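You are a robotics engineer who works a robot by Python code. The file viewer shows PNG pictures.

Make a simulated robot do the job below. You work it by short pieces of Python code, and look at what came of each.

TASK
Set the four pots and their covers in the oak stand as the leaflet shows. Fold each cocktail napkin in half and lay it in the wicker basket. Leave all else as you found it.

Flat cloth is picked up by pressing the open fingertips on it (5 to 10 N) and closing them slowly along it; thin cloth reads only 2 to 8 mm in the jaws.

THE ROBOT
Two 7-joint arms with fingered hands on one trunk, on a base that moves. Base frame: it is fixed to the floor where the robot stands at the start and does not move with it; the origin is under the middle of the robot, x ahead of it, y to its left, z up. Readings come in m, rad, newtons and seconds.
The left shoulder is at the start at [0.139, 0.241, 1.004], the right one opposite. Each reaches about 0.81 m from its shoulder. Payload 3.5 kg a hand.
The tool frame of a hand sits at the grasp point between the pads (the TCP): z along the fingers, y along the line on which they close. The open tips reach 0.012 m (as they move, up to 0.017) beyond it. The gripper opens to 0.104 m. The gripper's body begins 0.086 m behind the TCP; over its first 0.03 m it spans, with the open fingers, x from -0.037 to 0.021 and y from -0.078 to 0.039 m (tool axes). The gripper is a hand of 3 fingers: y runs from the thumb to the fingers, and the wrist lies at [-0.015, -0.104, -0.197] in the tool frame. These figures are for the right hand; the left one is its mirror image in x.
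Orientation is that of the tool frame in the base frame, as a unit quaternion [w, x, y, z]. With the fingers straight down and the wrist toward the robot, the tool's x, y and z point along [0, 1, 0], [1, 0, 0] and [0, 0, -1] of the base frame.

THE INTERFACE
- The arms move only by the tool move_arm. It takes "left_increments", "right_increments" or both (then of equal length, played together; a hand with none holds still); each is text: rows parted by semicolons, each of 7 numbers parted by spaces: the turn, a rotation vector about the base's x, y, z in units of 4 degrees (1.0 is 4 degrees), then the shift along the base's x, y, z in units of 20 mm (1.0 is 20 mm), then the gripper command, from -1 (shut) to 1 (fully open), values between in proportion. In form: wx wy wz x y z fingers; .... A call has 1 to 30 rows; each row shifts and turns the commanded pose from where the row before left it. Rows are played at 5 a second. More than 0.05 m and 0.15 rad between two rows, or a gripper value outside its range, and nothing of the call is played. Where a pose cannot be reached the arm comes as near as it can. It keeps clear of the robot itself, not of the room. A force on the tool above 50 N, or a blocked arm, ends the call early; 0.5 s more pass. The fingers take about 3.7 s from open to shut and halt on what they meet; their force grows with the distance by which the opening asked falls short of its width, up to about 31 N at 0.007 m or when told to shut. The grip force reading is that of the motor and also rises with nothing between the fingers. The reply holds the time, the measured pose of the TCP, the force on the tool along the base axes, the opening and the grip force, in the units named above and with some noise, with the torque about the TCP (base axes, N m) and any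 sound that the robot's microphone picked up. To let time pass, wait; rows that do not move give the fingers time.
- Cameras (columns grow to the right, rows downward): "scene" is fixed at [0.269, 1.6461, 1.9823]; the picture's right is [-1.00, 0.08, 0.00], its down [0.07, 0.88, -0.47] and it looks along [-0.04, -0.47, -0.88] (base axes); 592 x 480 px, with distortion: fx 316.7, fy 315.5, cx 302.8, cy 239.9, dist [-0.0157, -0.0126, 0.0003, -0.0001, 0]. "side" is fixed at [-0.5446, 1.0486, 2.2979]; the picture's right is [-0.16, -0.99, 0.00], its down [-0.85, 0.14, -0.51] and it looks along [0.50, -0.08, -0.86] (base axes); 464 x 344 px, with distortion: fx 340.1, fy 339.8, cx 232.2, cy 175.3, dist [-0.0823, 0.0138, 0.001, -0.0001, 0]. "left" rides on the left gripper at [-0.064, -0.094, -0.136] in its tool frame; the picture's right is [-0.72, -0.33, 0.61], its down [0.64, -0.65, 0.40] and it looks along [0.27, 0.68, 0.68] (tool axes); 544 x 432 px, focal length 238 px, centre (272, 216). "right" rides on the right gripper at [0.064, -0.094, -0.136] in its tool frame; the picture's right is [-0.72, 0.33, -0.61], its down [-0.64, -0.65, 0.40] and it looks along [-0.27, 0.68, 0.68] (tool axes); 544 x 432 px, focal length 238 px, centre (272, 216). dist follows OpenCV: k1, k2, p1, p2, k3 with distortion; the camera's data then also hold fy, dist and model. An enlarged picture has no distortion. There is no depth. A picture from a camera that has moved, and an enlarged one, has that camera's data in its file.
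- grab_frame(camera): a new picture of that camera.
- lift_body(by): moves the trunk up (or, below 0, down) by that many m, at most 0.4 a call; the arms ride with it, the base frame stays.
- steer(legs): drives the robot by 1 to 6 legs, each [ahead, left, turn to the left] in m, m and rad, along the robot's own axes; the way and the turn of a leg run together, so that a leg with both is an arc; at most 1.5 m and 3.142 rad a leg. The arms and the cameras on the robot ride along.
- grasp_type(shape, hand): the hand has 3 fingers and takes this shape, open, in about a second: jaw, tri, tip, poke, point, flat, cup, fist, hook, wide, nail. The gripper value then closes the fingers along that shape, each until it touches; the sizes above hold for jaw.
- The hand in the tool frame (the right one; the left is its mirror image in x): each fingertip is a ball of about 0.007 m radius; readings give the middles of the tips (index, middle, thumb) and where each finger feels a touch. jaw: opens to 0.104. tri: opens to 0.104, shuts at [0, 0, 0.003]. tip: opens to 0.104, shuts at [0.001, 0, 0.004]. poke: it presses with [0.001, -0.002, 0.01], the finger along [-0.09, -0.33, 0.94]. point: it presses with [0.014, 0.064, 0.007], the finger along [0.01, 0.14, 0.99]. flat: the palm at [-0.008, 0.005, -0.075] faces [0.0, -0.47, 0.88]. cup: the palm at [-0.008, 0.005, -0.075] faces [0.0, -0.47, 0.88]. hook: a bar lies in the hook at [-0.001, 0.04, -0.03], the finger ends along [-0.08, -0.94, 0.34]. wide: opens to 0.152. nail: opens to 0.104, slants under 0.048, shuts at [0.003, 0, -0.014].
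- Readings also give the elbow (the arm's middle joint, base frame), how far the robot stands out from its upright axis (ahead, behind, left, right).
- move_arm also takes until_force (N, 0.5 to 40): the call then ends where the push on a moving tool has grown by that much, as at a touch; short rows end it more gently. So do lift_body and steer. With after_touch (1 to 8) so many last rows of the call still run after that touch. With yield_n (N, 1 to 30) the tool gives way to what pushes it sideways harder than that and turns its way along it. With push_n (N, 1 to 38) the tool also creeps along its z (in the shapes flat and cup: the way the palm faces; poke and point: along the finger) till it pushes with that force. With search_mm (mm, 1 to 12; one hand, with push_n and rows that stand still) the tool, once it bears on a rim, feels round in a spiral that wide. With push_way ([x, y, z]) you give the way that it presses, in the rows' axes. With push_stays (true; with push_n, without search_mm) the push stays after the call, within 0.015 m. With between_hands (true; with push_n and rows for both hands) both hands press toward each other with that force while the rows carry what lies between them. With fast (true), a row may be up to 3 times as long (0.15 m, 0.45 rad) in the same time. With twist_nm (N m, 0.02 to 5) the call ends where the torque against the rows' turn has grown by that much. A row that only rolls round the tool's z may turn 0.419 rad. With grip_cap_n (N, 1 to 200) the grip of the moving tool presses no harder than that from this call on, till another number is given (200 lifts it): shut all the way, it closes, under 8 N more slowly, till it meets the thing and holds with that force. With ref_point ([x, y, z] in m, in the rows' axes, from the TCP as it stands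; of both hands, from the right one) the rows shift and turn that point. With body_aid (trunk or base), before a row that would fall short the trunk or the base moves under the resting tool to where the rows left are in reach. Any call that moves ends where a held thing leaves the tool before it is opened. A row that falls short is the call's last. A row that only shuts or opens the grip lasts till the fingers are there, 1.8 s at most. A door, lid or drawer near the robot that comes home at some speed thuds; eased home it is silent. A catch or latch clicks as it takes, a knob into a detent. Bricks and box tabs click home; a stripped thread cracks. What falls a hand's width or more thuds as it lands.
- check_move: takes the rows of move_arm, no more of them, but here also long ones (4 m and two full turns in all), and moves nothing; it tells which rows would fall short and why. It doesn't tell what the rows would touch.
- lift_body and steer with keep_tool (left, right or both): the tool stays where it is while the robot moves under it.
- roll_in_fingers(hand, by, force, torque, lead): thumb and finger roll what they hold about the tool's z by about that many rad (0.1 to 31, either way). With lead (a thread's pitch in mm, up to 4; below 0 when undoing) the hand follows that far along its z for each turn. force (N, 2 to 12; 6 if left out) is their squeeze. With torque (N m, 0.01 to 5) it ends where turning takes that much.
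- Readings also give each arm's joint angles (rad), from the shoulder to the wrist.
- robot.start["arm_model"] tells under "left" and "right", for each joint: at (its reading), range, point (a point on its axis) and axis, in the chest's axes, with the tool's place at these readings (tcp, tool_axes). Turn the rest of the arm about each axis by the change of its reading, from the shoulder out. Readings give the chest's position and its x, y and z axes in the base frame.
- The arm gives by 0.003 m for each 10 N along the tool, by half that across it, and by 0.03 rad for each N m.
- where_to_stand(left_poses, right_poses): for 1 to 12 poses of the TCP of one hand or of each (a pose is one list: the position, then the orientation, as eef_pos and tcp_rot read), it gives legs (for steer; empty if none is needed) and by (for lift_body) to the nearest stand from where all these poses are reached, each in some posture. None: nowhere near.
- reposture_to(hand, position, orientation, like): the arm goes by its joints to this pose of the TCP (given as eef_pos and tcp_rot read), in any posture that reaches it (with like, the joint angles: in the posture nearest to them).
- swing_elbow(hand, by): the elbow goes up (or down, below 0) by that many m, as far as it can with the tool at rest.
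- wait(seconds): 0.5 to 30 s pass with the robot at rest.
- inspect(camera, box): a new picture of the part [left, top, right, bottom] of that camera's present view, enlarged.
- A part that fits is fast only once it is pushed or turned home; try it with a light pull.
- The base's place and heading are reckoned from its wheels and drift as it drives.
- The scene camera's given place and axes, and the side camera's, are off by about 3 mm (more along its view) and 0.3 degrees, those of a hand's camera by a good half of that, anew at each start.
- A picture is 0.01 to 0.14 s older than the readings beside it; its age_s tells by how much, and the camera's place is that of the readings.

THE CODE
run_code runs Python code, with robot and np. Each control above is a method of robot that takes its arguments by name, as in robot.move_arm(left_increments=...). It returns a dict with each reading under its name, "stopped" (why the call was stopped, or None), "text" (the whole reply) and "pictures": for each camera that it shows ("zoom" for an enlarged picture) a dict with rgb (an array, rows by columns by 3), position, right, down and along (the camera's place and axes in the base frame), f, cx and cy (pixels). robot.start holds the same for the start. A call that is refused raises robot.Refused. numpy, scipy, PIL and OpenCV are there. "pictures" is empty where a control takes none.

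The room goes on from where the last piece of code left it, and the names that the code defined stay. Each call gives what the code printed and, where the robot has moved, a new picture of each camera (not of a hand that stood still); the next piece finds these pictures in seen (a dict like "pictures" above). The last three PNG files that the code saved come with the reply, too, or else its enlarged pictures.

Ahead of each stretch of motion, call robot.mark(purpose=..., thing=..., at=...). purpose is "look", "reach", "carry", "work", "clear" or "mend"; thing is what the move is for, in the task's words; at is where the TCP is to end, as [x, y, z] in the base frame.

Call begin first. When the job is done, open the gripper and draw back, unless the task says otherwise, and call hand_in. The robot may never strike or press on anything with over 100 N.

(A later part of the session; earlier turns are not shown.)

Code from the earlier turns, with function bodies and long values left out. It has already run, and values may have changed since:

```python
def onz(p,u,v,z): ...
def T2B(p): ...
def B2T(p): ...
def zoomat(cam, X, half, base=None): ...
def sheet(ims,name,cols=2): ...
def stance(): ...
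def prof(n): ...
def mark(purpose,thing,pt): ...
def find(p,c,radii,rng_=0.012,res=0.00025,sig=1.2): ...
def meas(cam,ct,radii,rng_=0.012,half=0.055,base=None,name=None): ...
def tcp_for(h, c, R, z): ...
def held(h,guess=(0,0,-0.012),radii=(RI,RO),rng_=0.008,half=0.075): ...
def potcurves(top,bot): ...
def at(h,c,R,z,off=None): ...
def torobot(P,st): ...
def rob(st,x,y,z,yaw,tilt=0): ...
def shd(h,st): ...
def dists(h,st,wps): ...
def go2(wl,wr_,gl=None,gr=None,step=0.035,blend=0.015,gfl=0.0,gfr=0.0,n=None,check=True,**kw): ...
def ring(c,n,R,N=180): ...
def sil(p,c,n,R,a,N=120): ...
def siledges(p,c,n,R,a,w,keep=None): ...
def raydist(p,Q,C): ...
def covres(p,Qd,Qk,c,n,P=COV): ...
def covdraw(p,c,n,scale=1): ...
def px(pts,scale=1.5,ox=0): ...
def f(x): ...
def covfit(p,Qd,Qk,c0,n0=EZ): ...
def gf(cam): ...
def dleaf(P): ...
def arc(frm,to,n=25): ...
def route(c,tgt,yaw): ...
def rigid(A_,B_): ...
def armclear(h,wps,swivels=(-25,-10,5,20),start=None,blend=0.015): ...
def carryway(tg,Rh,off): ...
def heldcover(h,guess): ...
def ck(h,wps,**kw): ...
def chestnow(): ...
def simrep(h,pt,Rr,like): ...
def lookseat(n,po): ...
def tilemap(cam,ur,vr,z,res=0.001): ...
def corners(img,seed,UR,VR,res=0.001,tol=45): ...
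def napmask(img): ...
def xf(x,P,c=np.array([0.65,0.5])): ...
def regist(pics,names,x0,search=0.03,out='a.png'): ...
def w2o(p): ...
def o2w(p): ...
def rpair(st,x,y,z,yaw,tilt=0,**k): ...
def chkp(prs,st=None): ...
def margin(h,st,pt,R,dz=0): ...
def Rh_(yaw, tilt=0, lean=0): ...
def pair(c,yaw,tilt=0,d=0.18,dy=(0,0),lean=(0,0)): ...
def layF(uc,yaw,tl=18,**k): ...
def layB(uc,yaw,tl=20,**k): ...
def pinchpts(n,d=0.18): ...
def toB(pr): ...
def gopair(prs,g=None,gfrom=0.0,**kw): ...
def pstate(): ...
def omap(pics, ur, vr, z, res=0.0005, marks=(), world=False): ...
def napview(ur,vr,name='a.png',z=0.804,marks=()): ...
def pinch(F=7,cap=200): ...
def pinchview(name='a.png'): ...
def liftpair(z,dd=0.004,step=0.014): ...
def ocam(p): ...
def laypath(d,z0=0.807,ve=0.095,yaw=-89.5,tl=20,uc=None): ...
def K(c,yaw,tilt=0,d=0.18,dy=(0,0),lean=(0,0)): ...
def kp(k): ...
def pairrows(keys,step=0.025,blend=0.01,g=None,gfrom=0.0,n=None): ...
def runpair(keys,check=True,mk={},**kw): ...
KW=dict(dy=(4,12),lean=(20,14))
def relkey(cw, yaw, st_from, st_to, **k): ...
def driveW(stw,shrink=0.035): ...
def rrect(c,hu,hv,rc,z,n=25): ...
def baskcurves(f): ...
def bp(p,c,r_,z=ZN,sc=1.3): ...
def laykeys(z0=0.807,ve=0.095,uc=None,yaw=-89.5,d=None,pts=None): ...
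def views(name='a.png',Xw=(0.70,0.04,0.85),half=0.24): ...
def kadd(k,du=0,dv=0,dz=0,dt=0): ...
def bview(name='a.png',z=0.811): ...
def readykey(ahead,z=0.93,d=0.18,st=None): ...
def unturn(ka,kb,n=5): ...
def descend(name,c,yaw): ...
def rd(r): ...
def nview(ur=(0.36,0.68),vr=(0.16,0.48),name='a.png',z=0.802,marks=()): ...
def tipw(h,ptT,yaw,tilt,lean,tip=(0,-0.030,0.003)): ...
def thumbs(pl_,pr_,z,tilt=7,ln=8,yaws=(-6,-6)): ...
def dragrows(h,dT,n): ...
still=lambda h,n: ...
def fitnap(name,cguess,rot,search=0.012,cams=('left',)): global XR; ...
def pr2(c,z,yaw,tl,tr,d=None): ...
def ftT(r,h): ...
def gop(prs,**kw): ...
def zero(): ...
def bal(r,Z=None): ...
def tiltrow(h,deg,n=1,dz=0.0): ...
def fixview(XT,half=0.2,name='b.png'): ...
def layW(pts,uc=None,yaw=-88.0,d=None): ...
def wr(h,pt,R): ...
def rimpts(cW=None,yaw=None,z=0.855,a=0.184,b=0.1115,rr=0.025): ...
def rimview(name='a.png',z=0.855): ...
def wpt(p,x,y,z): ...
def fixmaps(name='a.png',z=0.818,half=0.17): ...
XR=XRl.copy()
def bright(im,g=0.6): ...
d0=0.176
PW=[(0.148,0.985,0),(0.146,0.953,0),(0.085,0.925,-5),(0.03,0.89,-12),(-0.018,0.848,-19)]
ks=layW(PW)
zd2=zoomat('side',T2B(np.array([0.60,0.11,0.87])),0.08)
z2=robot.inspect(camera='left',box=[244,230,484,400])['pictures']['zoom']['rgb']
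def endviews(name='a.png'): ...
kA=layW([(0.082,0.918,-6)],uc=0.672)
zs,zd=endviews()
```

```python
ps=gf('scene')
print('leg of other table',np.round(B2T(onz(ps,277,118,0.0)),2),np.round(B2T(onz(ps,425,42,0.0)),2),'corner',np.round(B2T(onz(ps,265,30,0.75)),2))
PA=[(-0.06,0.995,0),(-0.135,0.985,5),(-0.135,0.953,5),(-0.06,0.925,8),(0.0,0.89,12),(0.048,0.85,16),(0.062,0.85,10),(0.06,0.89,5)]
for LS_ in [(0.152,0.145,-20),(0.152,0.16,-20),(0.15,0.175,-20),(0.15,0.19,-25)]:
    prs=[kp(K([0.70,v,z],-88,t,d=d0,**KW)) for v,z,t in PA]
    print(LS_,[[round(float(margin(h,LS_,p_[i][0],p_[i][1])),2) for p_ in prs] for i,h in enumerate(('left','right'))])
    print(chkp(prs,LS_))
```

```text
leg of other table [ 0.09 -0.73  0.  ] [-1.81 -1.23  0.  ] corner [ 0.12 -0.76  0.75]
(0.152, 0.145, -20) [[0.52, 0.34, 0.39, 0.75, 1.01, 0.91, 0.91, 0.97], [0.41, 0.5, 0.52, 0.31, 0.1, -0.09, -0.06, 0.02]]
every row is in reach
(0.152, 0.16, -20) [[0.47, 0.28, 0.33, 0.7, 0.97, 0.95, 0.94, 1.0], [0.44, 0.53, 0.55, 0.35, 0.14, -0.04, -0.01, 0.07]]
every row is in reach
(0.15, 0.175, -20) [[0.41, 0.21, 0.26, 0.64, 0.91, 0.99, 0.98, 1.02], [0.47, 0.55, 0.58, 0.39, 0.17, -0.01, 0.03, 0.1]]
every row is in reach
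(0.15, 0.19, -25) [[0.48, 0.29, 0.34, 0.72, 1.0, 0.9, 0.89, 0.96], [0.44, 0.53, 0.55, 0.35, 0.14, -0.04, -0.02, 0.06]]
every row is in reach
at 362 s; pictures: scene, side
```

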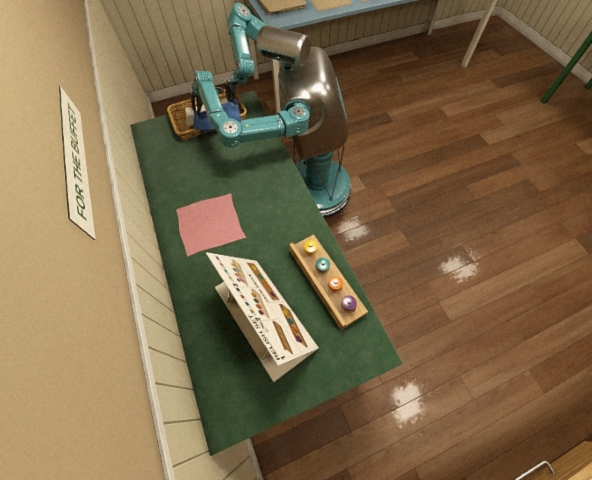

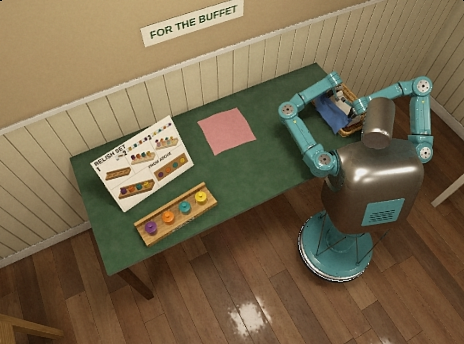

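```python
mark('mend','blue cocktail napkin',w2o([0.70,-0.15,0.955]))
runpair(layW([(0.09,0.975,-2),(0.075,1.003,2)],uc=0.69),step=0.014)
zs,zd=endviews()
```

```text
t=364.4 stopped: None
  left T [0.7034 0.0615 1.0037] yaw -86.7 z [ 0.35  -0.009 -0.937] F [0.9, -0.3, -0.4] w 0.0 g 31.7 elb [0.61 0.41 1.06] q [ 2.09  0.4  -1.18  1.5   1.4  -1.35 -0.13]
  right T [0.5283 0.0622 1.003 ] yaw -78.2 z [ 0.244  0.019 -0.97 ] F [-0.1, 0.1, -0.4] w 0.0 g 31.1 elb [ 0.33 -0.1   1.22] q [ 2.72  0.1  -1.68  1.82  1.81 -1.87  2.64]
  > left joints allow a turn about the tool's z of: [1.047, -0.524]
  > right joints allow a turn about the tool's z of: [0.873, -5.236]
  > stops so far: 1
at 365 s; pictures: scene, right, left, side, a.png
```

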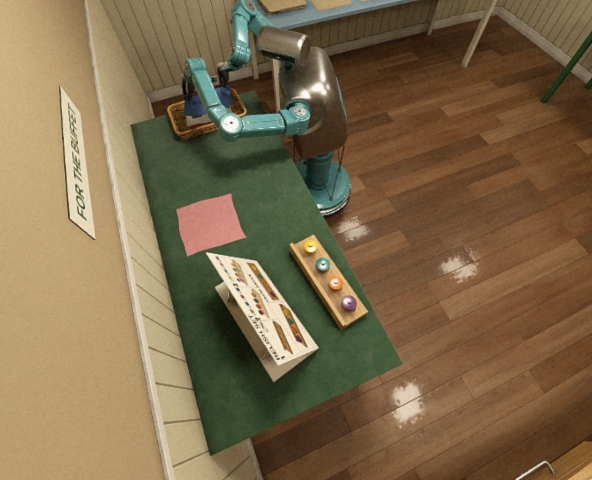

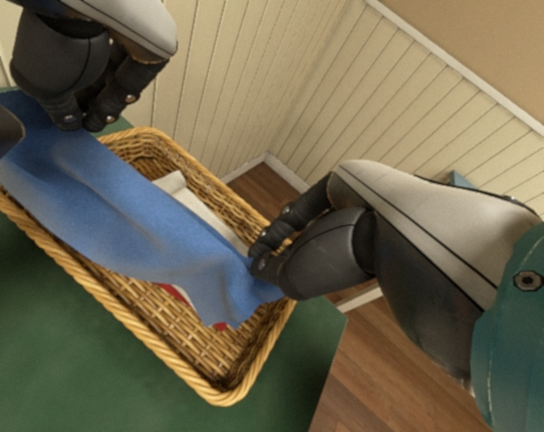

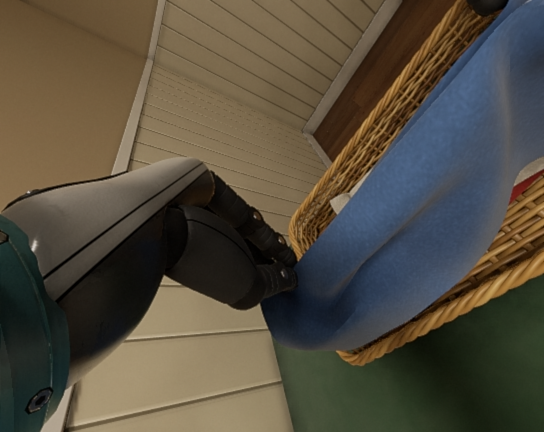

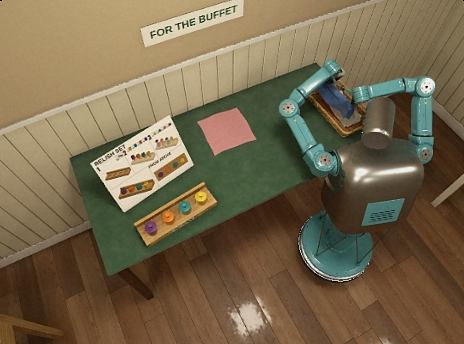

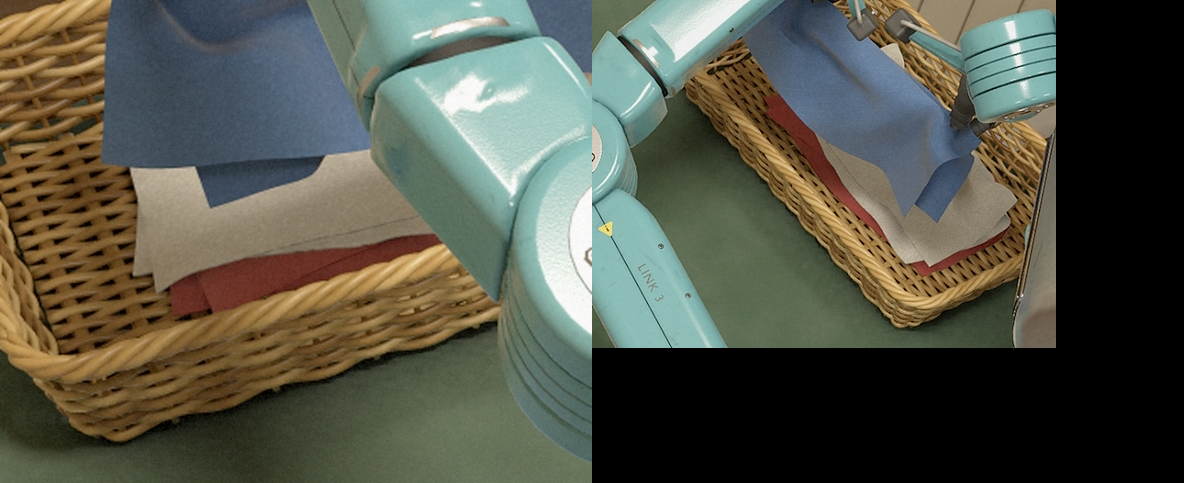

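```python
driveW((0.15,0.165,-20))
rimview()
print(o2w(pstate()[0]))
```

```text
t=366.8 stopped: None
  left T [ 0.6917 -0.0307  1.0029] yaw -87.2 z [ 0.346 -0.016 -0.938] F [0.5, -0.8, 0.1] w 0.0 g 31.5 elb [0.6  0.32 1.06] q [ 2.08  0.4  -1.18  1.5   1.4  -1.34 -0.13]
  right T [ 0.5159 -0.0282  1.0027] yaw -78.7 z [ 0.246  0.018 -0.969] F [0.3, 0.0, -1.1] w 0.0 g 31.2 elb [ 0.32 -0.19  1.22] q [ 2.71  0.1  -1.68  1.82  1.81 -1.87  2.64]
  > stops so far: 1
stance [  0.0823   0.1739 -21.9814] [0.0219, 0.1912, -0.056] [0.1423, 0.1827, 1.0081] [0.67, 0.24, 0.41, 0.31]
world stance by old registration [0.1523 0.1682 0.    ] -19.94829358183922
[ 0.6807 -0.0165  1.0028]
at 367 s; pictures: scene, right, left, side, a.png
```

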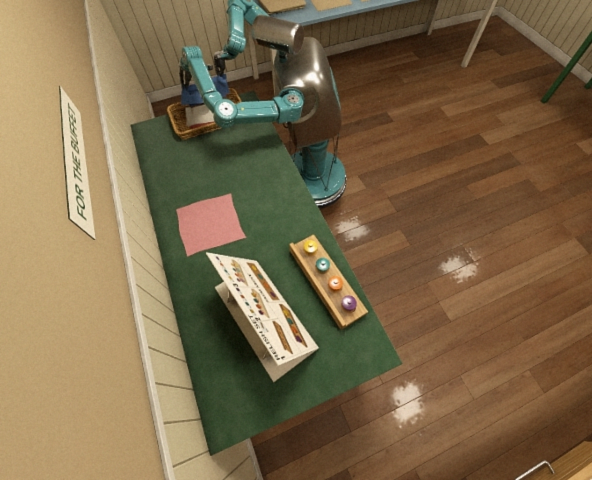

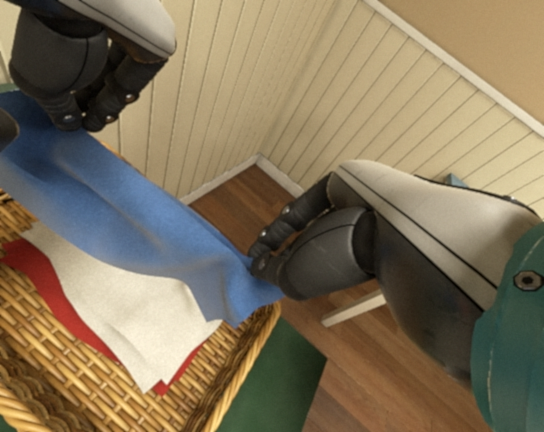

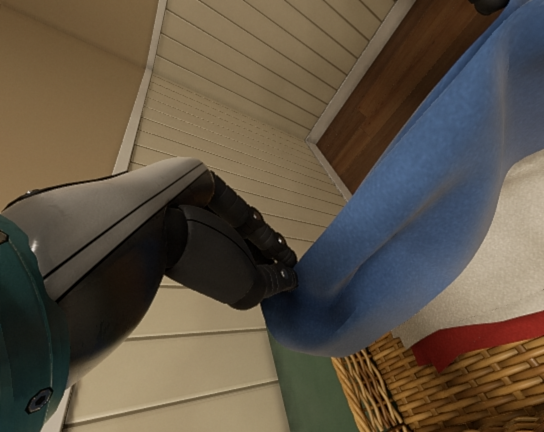

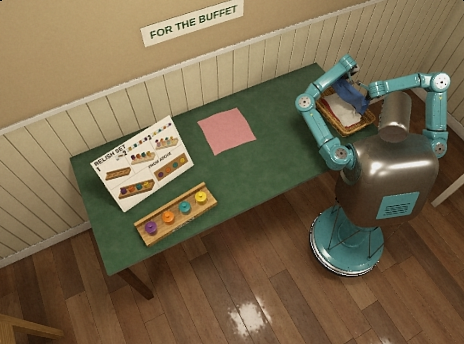

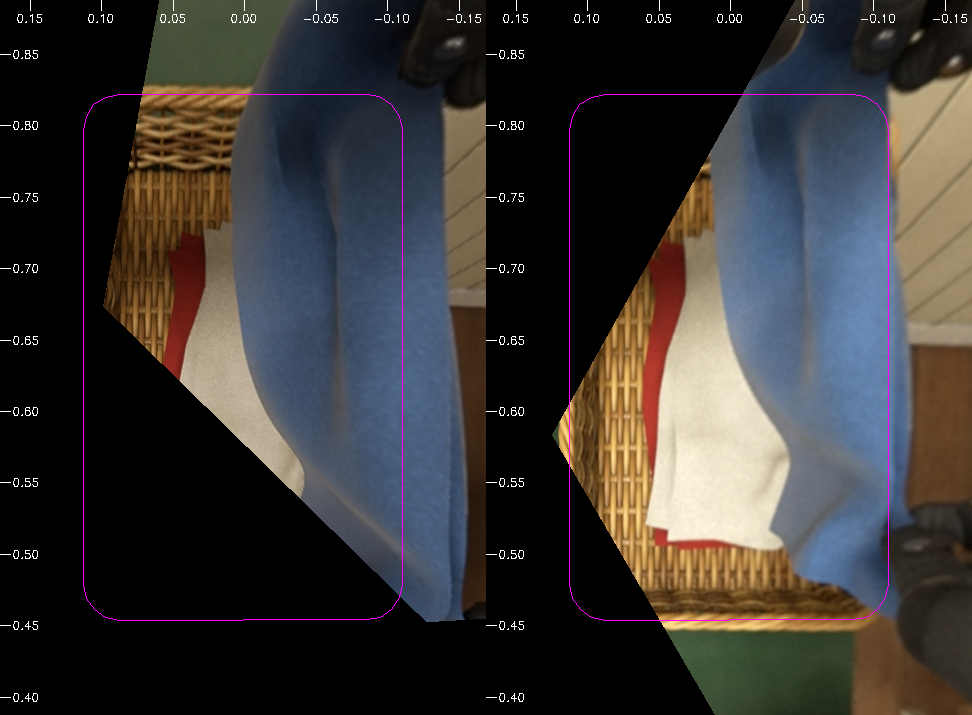

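```python
def layW2(pts,yaw=-88.0):
    return [K(w2o([u,v,z]),yaw+np.degrees(XR[2]),t,d=d0,**KW) for u,v,z,t in pts]
PA=[(0.675,-0.09,1.0,6),(0.672,-0.157,0.99,10),(0.672,-0.157,0.945,10),(0.69,-0.06,0.925,10),(0.698,0.0,0.893,13),(0.703,0.05,0.853,15)]
ks=layW2(PA)
print(chkp([kp(k) for k in ks+layW2([(0.703,0.065,0.852,10),(0.703,0.065,0.89,6)])]))
mark('carry','blue cocktail napkin',ks[-1][:3])
runpair(ks[:4],step=0.015)
def endviews2(name='a.png',v=-0.07,z=0.88):
    zs=zoomat('scene',T2B(np.array([0.70,v,z])),0.15)
    zd=zoomat('side',T2B(np.array([0.66,v,z])),0.15)
    sheet([bright(i,0.7) for i in [zs['rgb'],zd['rgb']]],name,2)
    return zs,zd
zs,zd=endviews2()
```

```text
every row is in reach
t=373.7 stopped: None
  left T [ 0.6991 -0.0735  0.9247] yaw -89.6 z [ 0.349 -0.148 -0.925] F [0.6, -0.3, -0.2] w 0.0 g 31.2 elb [0.6  0.32 1.  ] q [ 1.88  0.4  -1.21  1.55  1.25 -1.09 -0.11]
  right T [ 0.5234 -0.073   0.9247] yaw -80.5 z [ 0.271 -0.12  -0.955] F [0.0, -0.1, -0.8] w 0.0 g 31.0 elb [ 0.34 -0.19  1.19] q [ 2.63  0.09 -1.87  1.99  1.65 -1.8   2.79]
  > left joints allow a turn about the tool's z of: [1.222, -0.524]
  > right joints allow a turn about the tool's z of: [0.873, -5.585]
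  > stops so far: 1
at 374 s; pictures: scene, right, left, side, a.png
```

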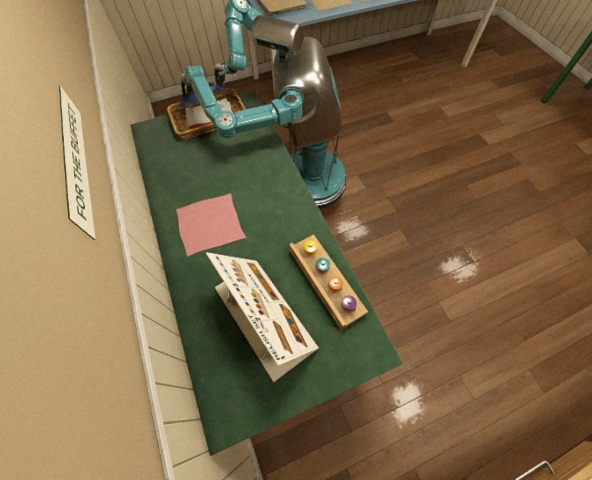

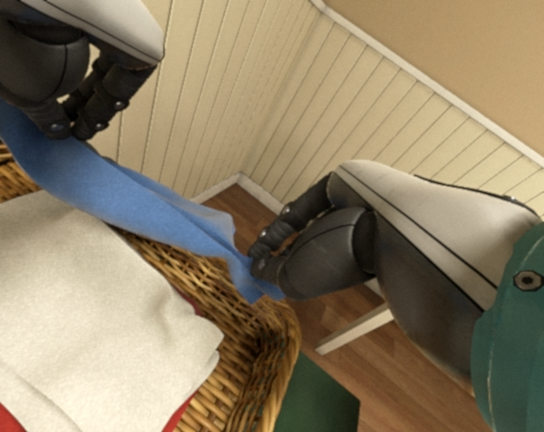

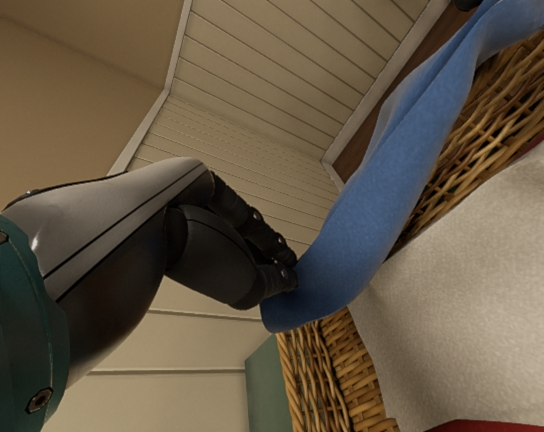

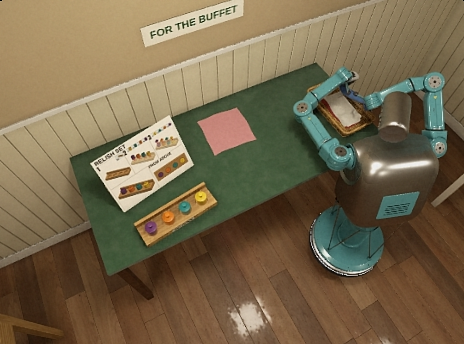

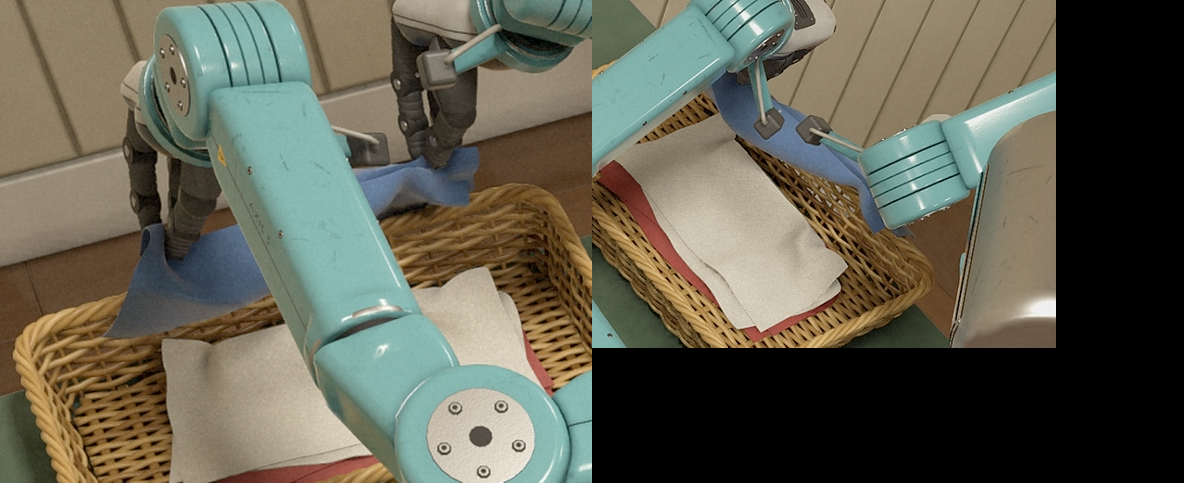

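```python
zs=zoomat('scene',T2B(np.array([0.80,-0.08,0.875])),0.06)
zd=zoomat('side',T2B(np.array([0.78,-0.07,0.875])),0.07)
z2=robot.inspect(camera='left',box=[230,230,420,380])['pictures']['zoom']
z1=robot.inspect(camera='right',box=[0,90,320,330])['pictures']['zoom']
sheet([bright(i['rgb'],0.7) for i in [zs,zd,z2,z1]],'a.png',2)
```

```text
at 374 s; pictures: a.png
```

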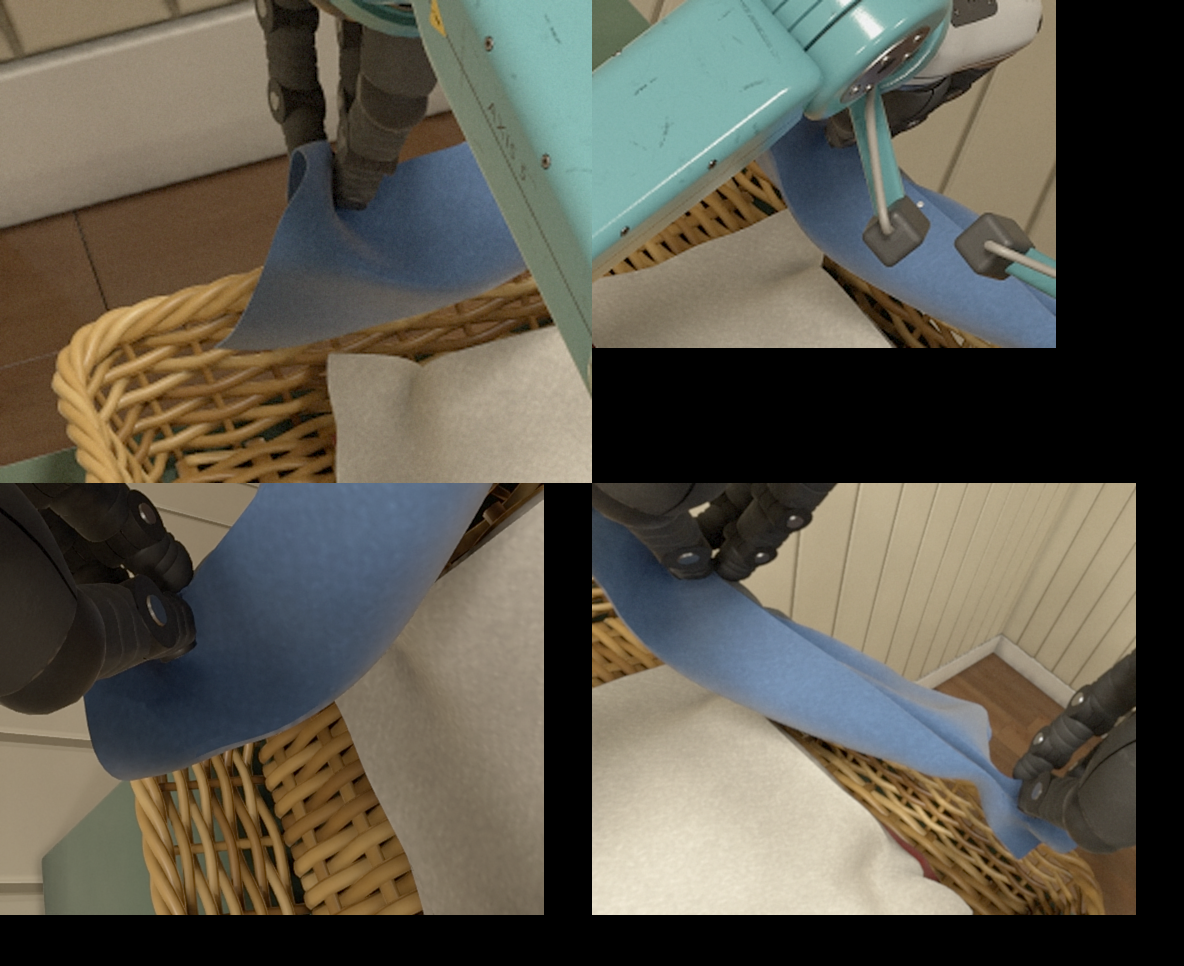

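```python
runpair(ks[4:],step=0.012)
zs,zd=endviews2(name='b.png',v=0.0,z=0.83)
bview(z=0.824)
```

```text
t=376.9 stopped: None
  left T [0.7164 0.0364 0.8537] yaw -91.2 z [ 0.346 -0.233 -0.909] F [0.1, 0.0, 0.2] w 0.0 g 31.0 elb [0.58 0.45 0.95] q [ 1.65  0.81 -1.19  1.84  1.31 -0.86 -0.27]
  right T [0.5405 0.0363 0.8534] yaw -81.7 z [ 0.279 -0.203 -0.939] F [-0.8, 0.1, -0.5] w 0.0 g 30.9 elb [ 0.4  -0.08  1.11] q [ 2.32 -0.33 -1.83  1.65  1.53 -2.    2.94]
  > left joints allow a turn about the tool's z of: [2.793, -0.524]
  > right joints allow a turn about the tool's z of: [0.0, -2.443]
  > stops so far: 1
at 377 s; pictures: scene, right, left, side, b.png, a.png
```

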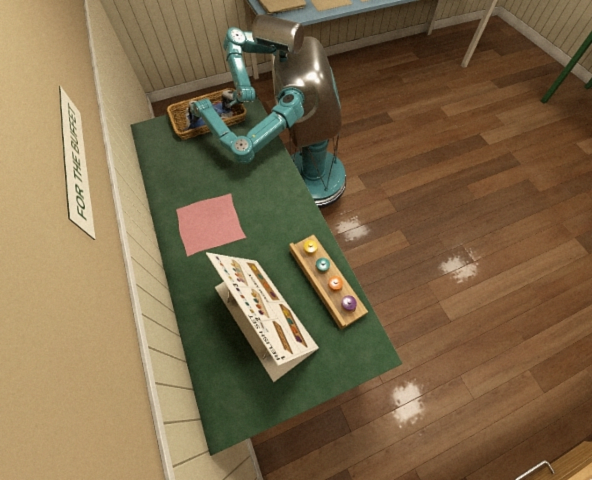

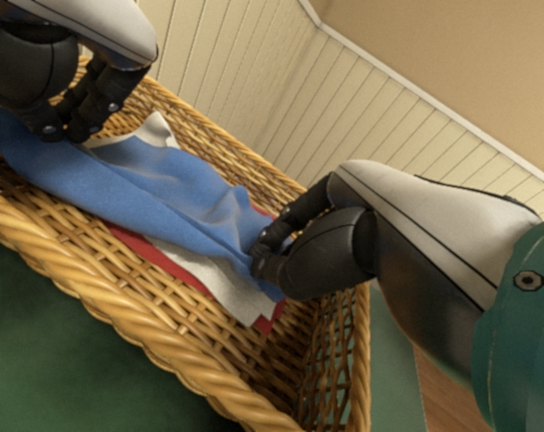

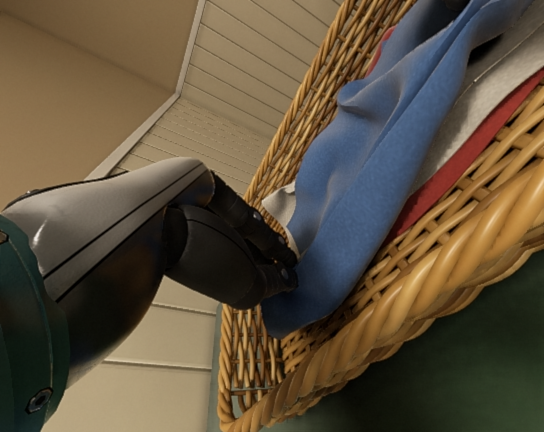

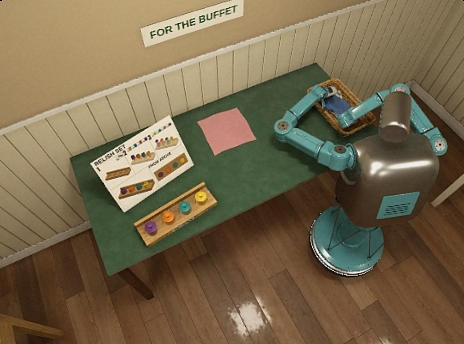

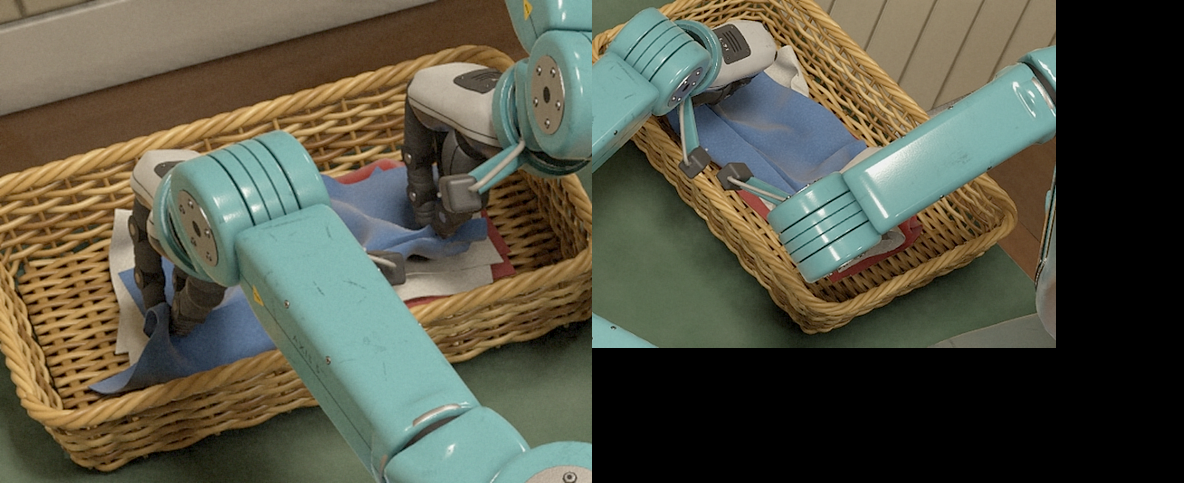

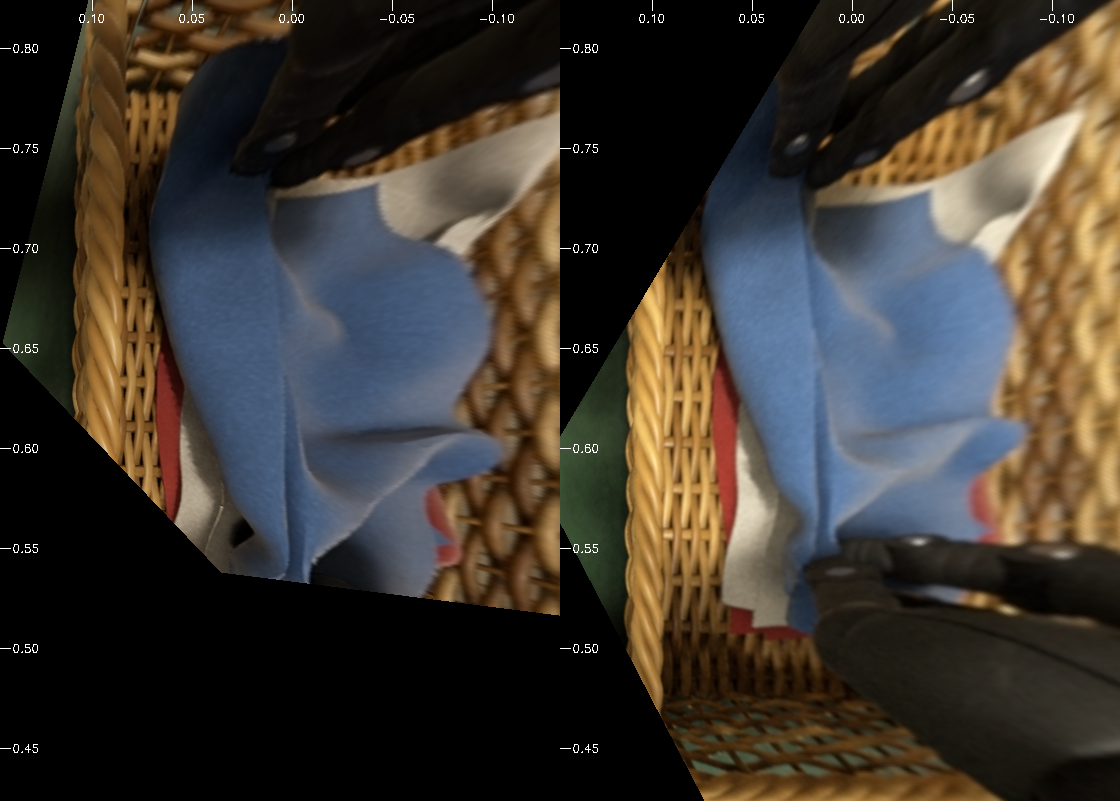

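```python
zs=zoomat('scene',T2B(np.array([0.81,0.04,0.83])),0.06)
zs2=zoomat('scene',T2B(np.array([0.60,0.0,0.83])),0.07)
z2=robot.inspect(camera='left',box=[220,160,420,360])['pictures']['zoom']
z1=robot.inspect(camera='right',box=[60,100,320,340])['pictures']['zoom']
sheet([bright(i['rgb'],0.7) for i in [zs,zs2,z2,z1]],'a.png',2)
```

```text
at 377 s; pictures: a.png
```

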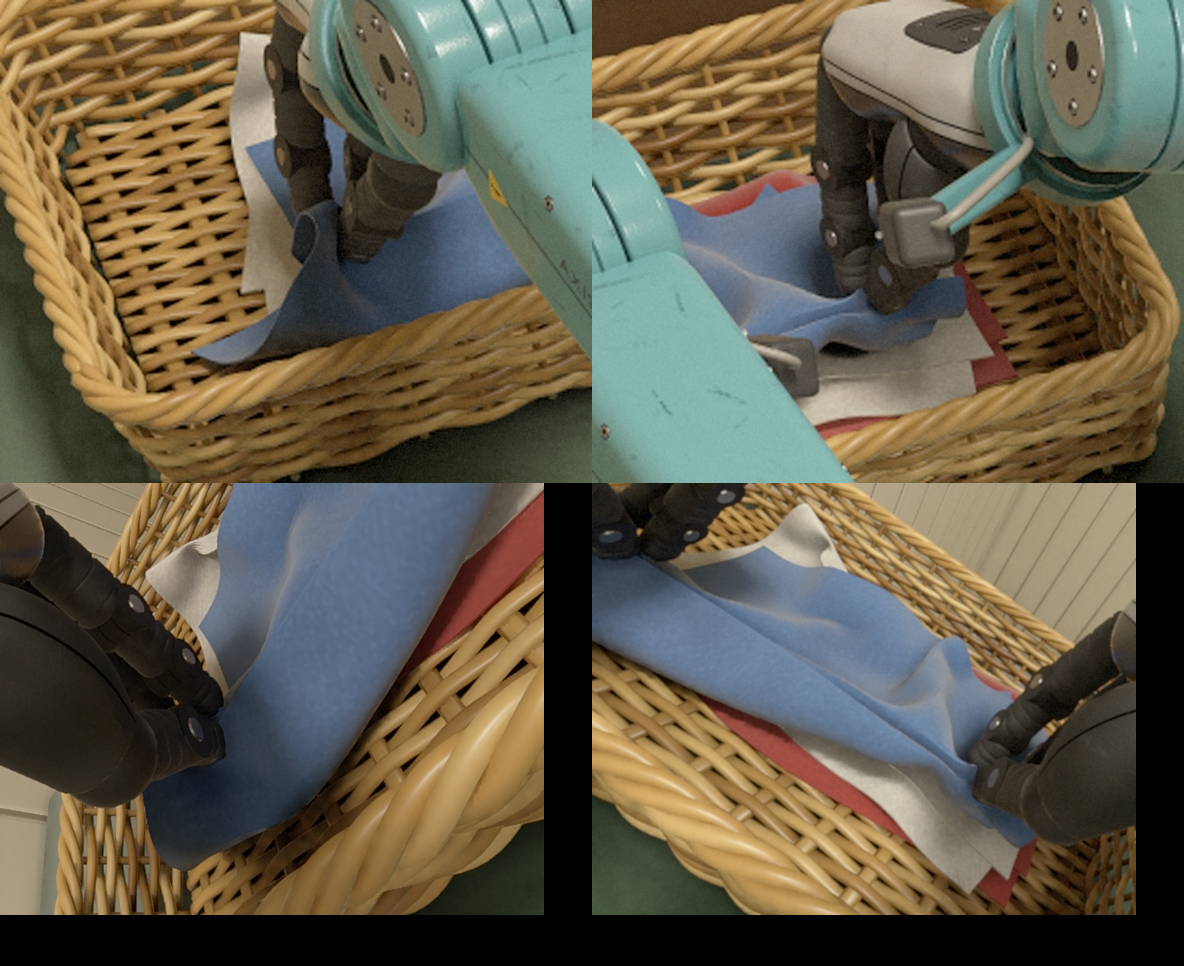

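```python
mark('mend','blue cocktail napkin',w2o([0.70,0.05,1.0]))
kk=layW2([(0.703,0.02,0.90,10),(0.70,-0.01,0.955,5),(0.70,0.0,1.003,2)])
print(chkp([kp(k) for k in kk]))
runpair(kk,step=0.015)
zs,zd=endviews2(name='b.png',v=0.0,z=0.83)
bview(z=0.82)
```

```text
every row is in reach
t=380.2 stopped: None
  left T [ 0.7116 -0.0136  1.0027] yaw -86.9 z [ 0.345 -0.017 -0.938] F [0.5, -0.9, -0.7] w 0.0 g 31.3 elb [0.6  0.34 1.06] q [ 2.07  0.44 -1.16  1.47  1.42 -1.34 -0.2 ]
  right T [ 0.5359 -0.0133  1.0025] yaw -78.8 z [ 0.241  0.008 -0.97 ] F [0.1, 0.1, -1.2] w 0.0 g 31.1 elb [ 0.33 -0.16  1.21] q [ 2.7   0.03 -1.69  1.71  1.78 -1.87  2.6 ]
  > left joints allow a turn about the tool's z of: [1.047, -0.524]
  > right joints allow a turn about the tool's z of: [1.047, -5.236]
  > stops so far: 1
at 381 s; pictures: scene, right, left, side, b.png, a.png
```

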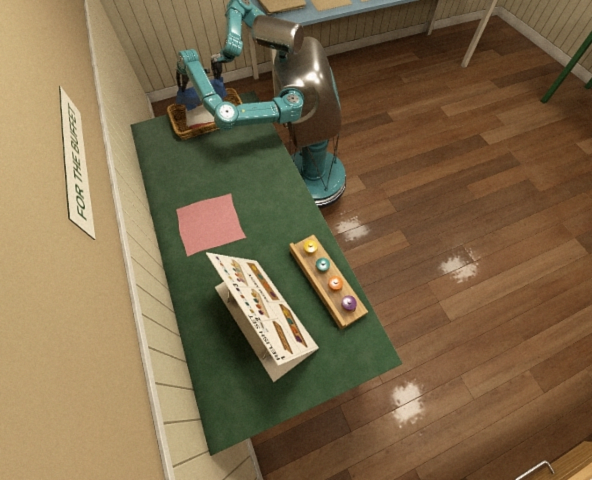

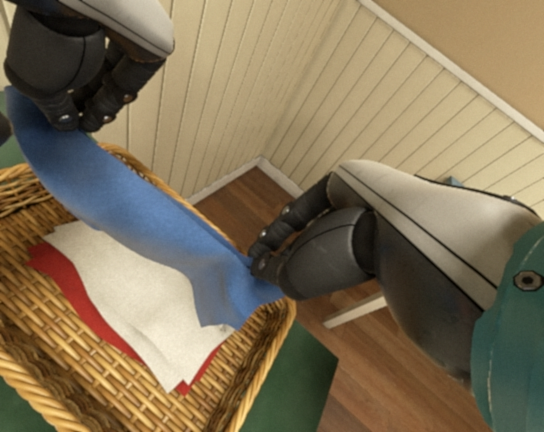

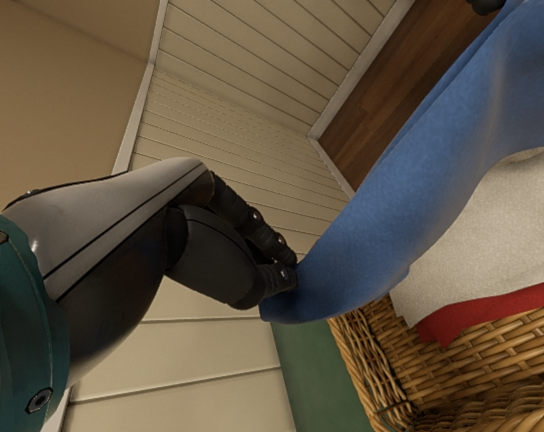

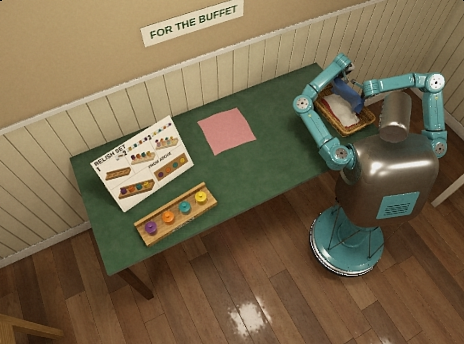

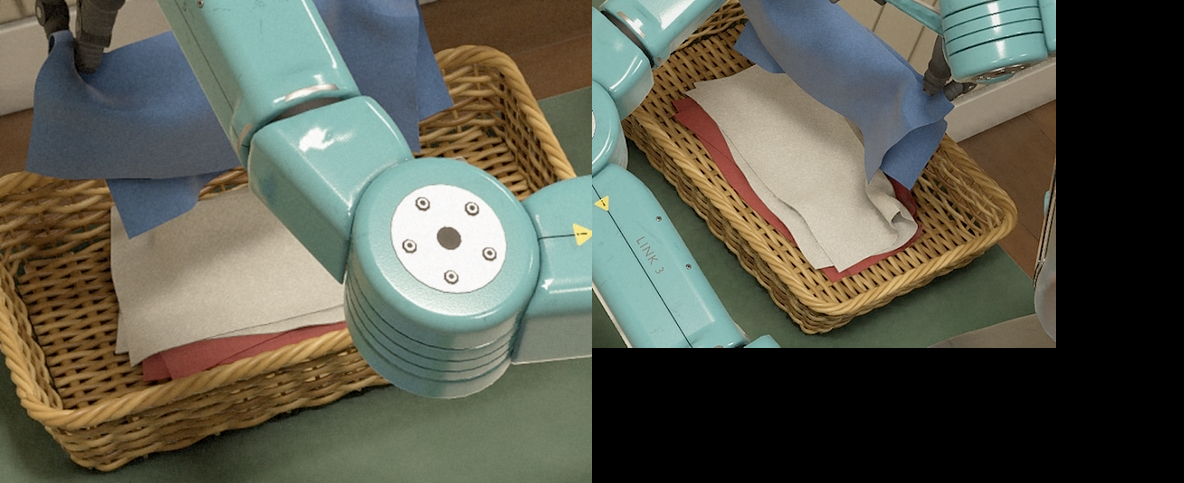

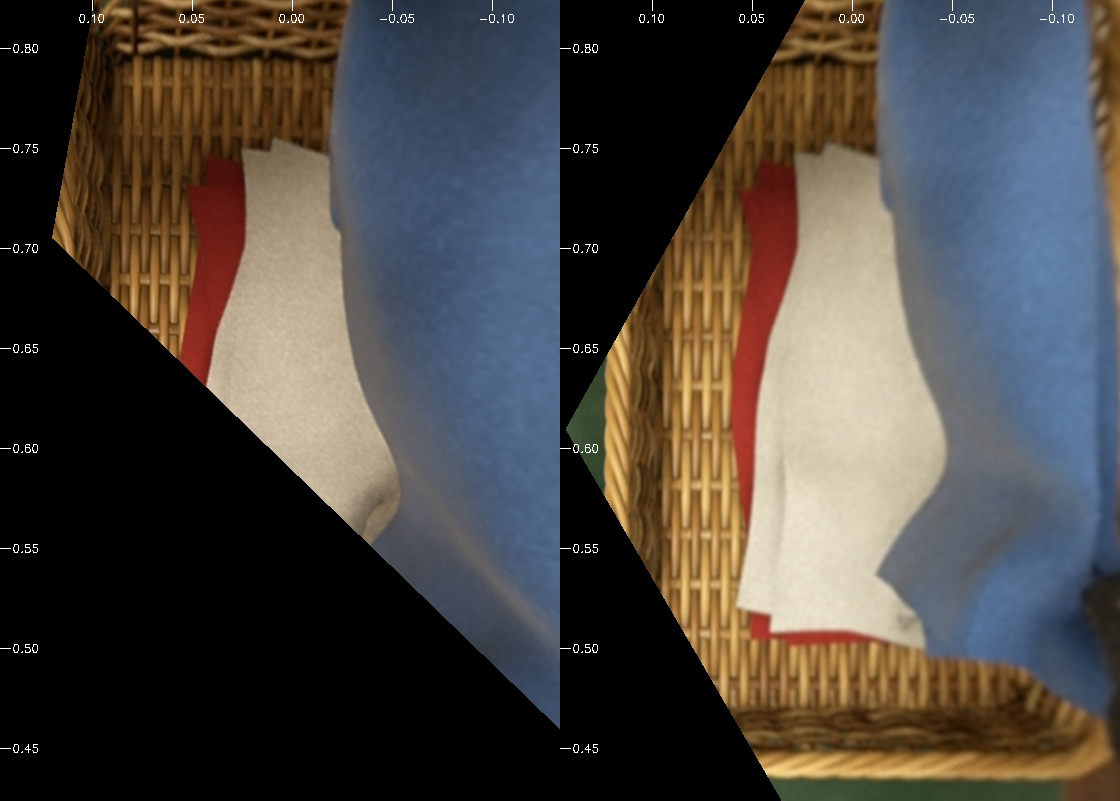

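```python
PB=[(0.68,0.085,0.995,0),(0.675,0.088,0.95,-2),(0.68,0.07,0.925,-6),(0.695,0.02,0.888,-12),(0.708,-0.025,0.85,-17)]
ks=layW2(PB)
print(chkp([kp(k) for k in ks+layW2([(0.708,-0.042,0.846,-10),(0.708,-0.045,0.885,-8)])]))
st=np.r_[o2w(np.r_[stance()[:2],0])[:2],stance()[2]-np.degrees(XR[2])]
for u,v,z,t in PB:
    p_=kp(K([u,v,z],-88,t,d=d0,**KW)); print([round(float(margin(h,st,p_[i][0],p_[i][1])),2) for i,h in enumerate(('left','right'))])
```

```text
every row is in reach
[0.97, 0.12]
[0.98, 0.13]
[0.96, 0.21]
[0.75, 0.41]
[0.48, 0.57]
at 381 s; pictures: scene, side
```

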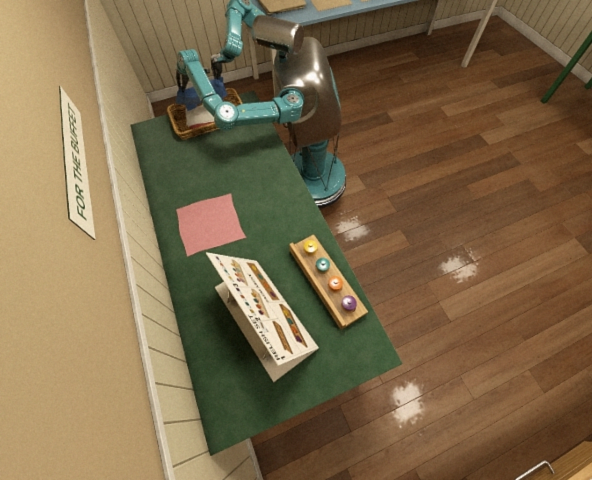

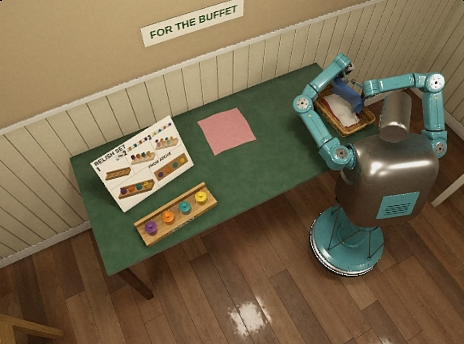

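```python
mark('carry','blue cocktail napkin',ks[-1][:3])
runpair(ks[:4],step=0.014)
zs=zoomat('scene',T2B(np.array([0.79,0.06,0.84])),0.08)
zd=zoomat('side',T2B(np.array([0.66,0.05,0.84])),0.14)
sheet([bright(i['rgb'],0.7) for i in [zs,zd]],'a.png',2)
```

```text
t=385.5 stopped: None
  left T [0.707  0.0065 0.8883] yaw -81.6 z [ 0.319  0.233 -0.919] F [-0.5, -1.6, 0.0] w 0.0 g 31.0 elb [0.6  0.33 1.02] q [ 1.97  0.43 -1.34  1.56  1.28 -1.38 -0.06]
  right T [0.531  0.0064 0.888 ] yaw -75.0 z [ 0.192  0.256 -0.948] F [1.6, 0.9, -1.1] w 0.0 g 31.0 elb [ 0.36 -0.21  1.15] q [ 2.46  0.11 -1.74  1.93  1.66 -1.61  2.79]
  > left joints allow a turn about the tool's z of: [1.222, -0.524]
  > right joints allow a turn about the tool's z of: [1.222, -2.094]
  > stops so far: 1
at 386 s; pictures: scene, right, left, side, a.png
```

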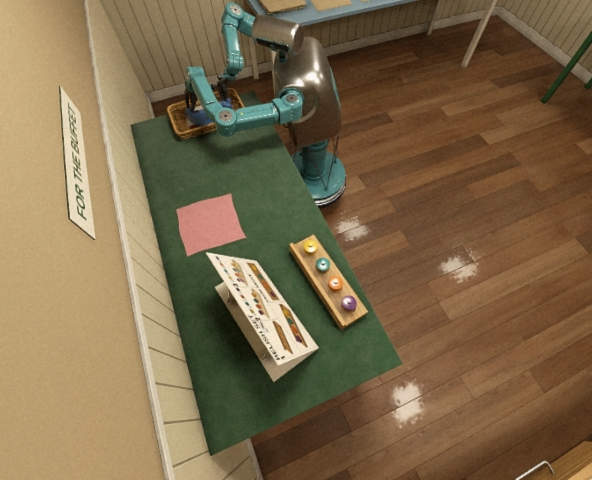

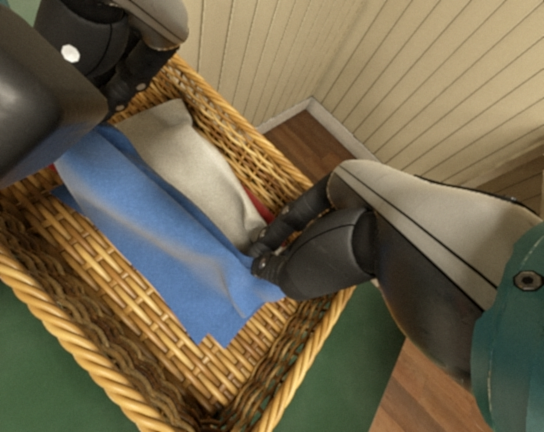

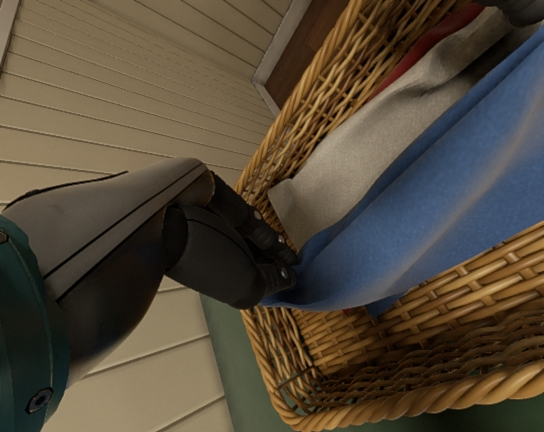

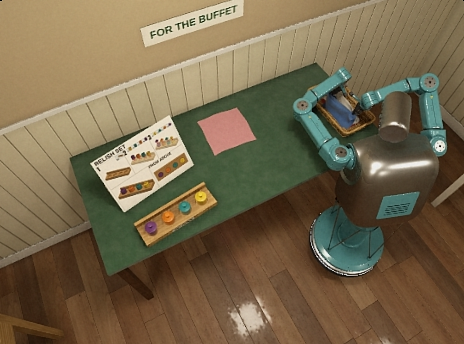

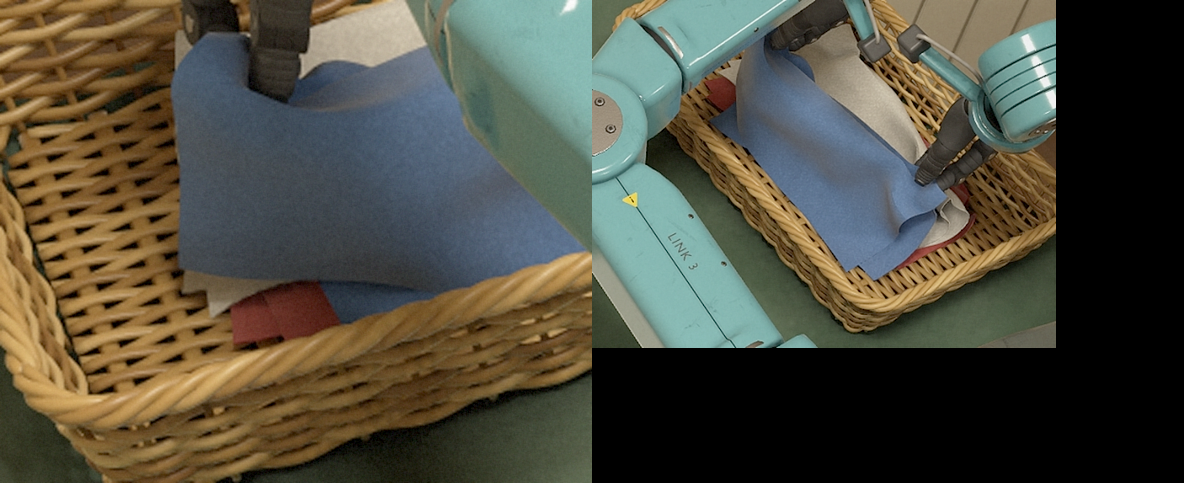

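```python
bview(z=0.812)
z2=robot.inspect(camera='left',box=[230,190,470,360])['pictures']['zoom']
zd=zoomat('side',T2B(np.array([0.77,0.05,0.84])),0.07)
sheet([bright(i['rgb'],0.7) for i in [z2,zd]],'b.png',2)
```

```text
at 388 s; pictures: a.png, b.png
```

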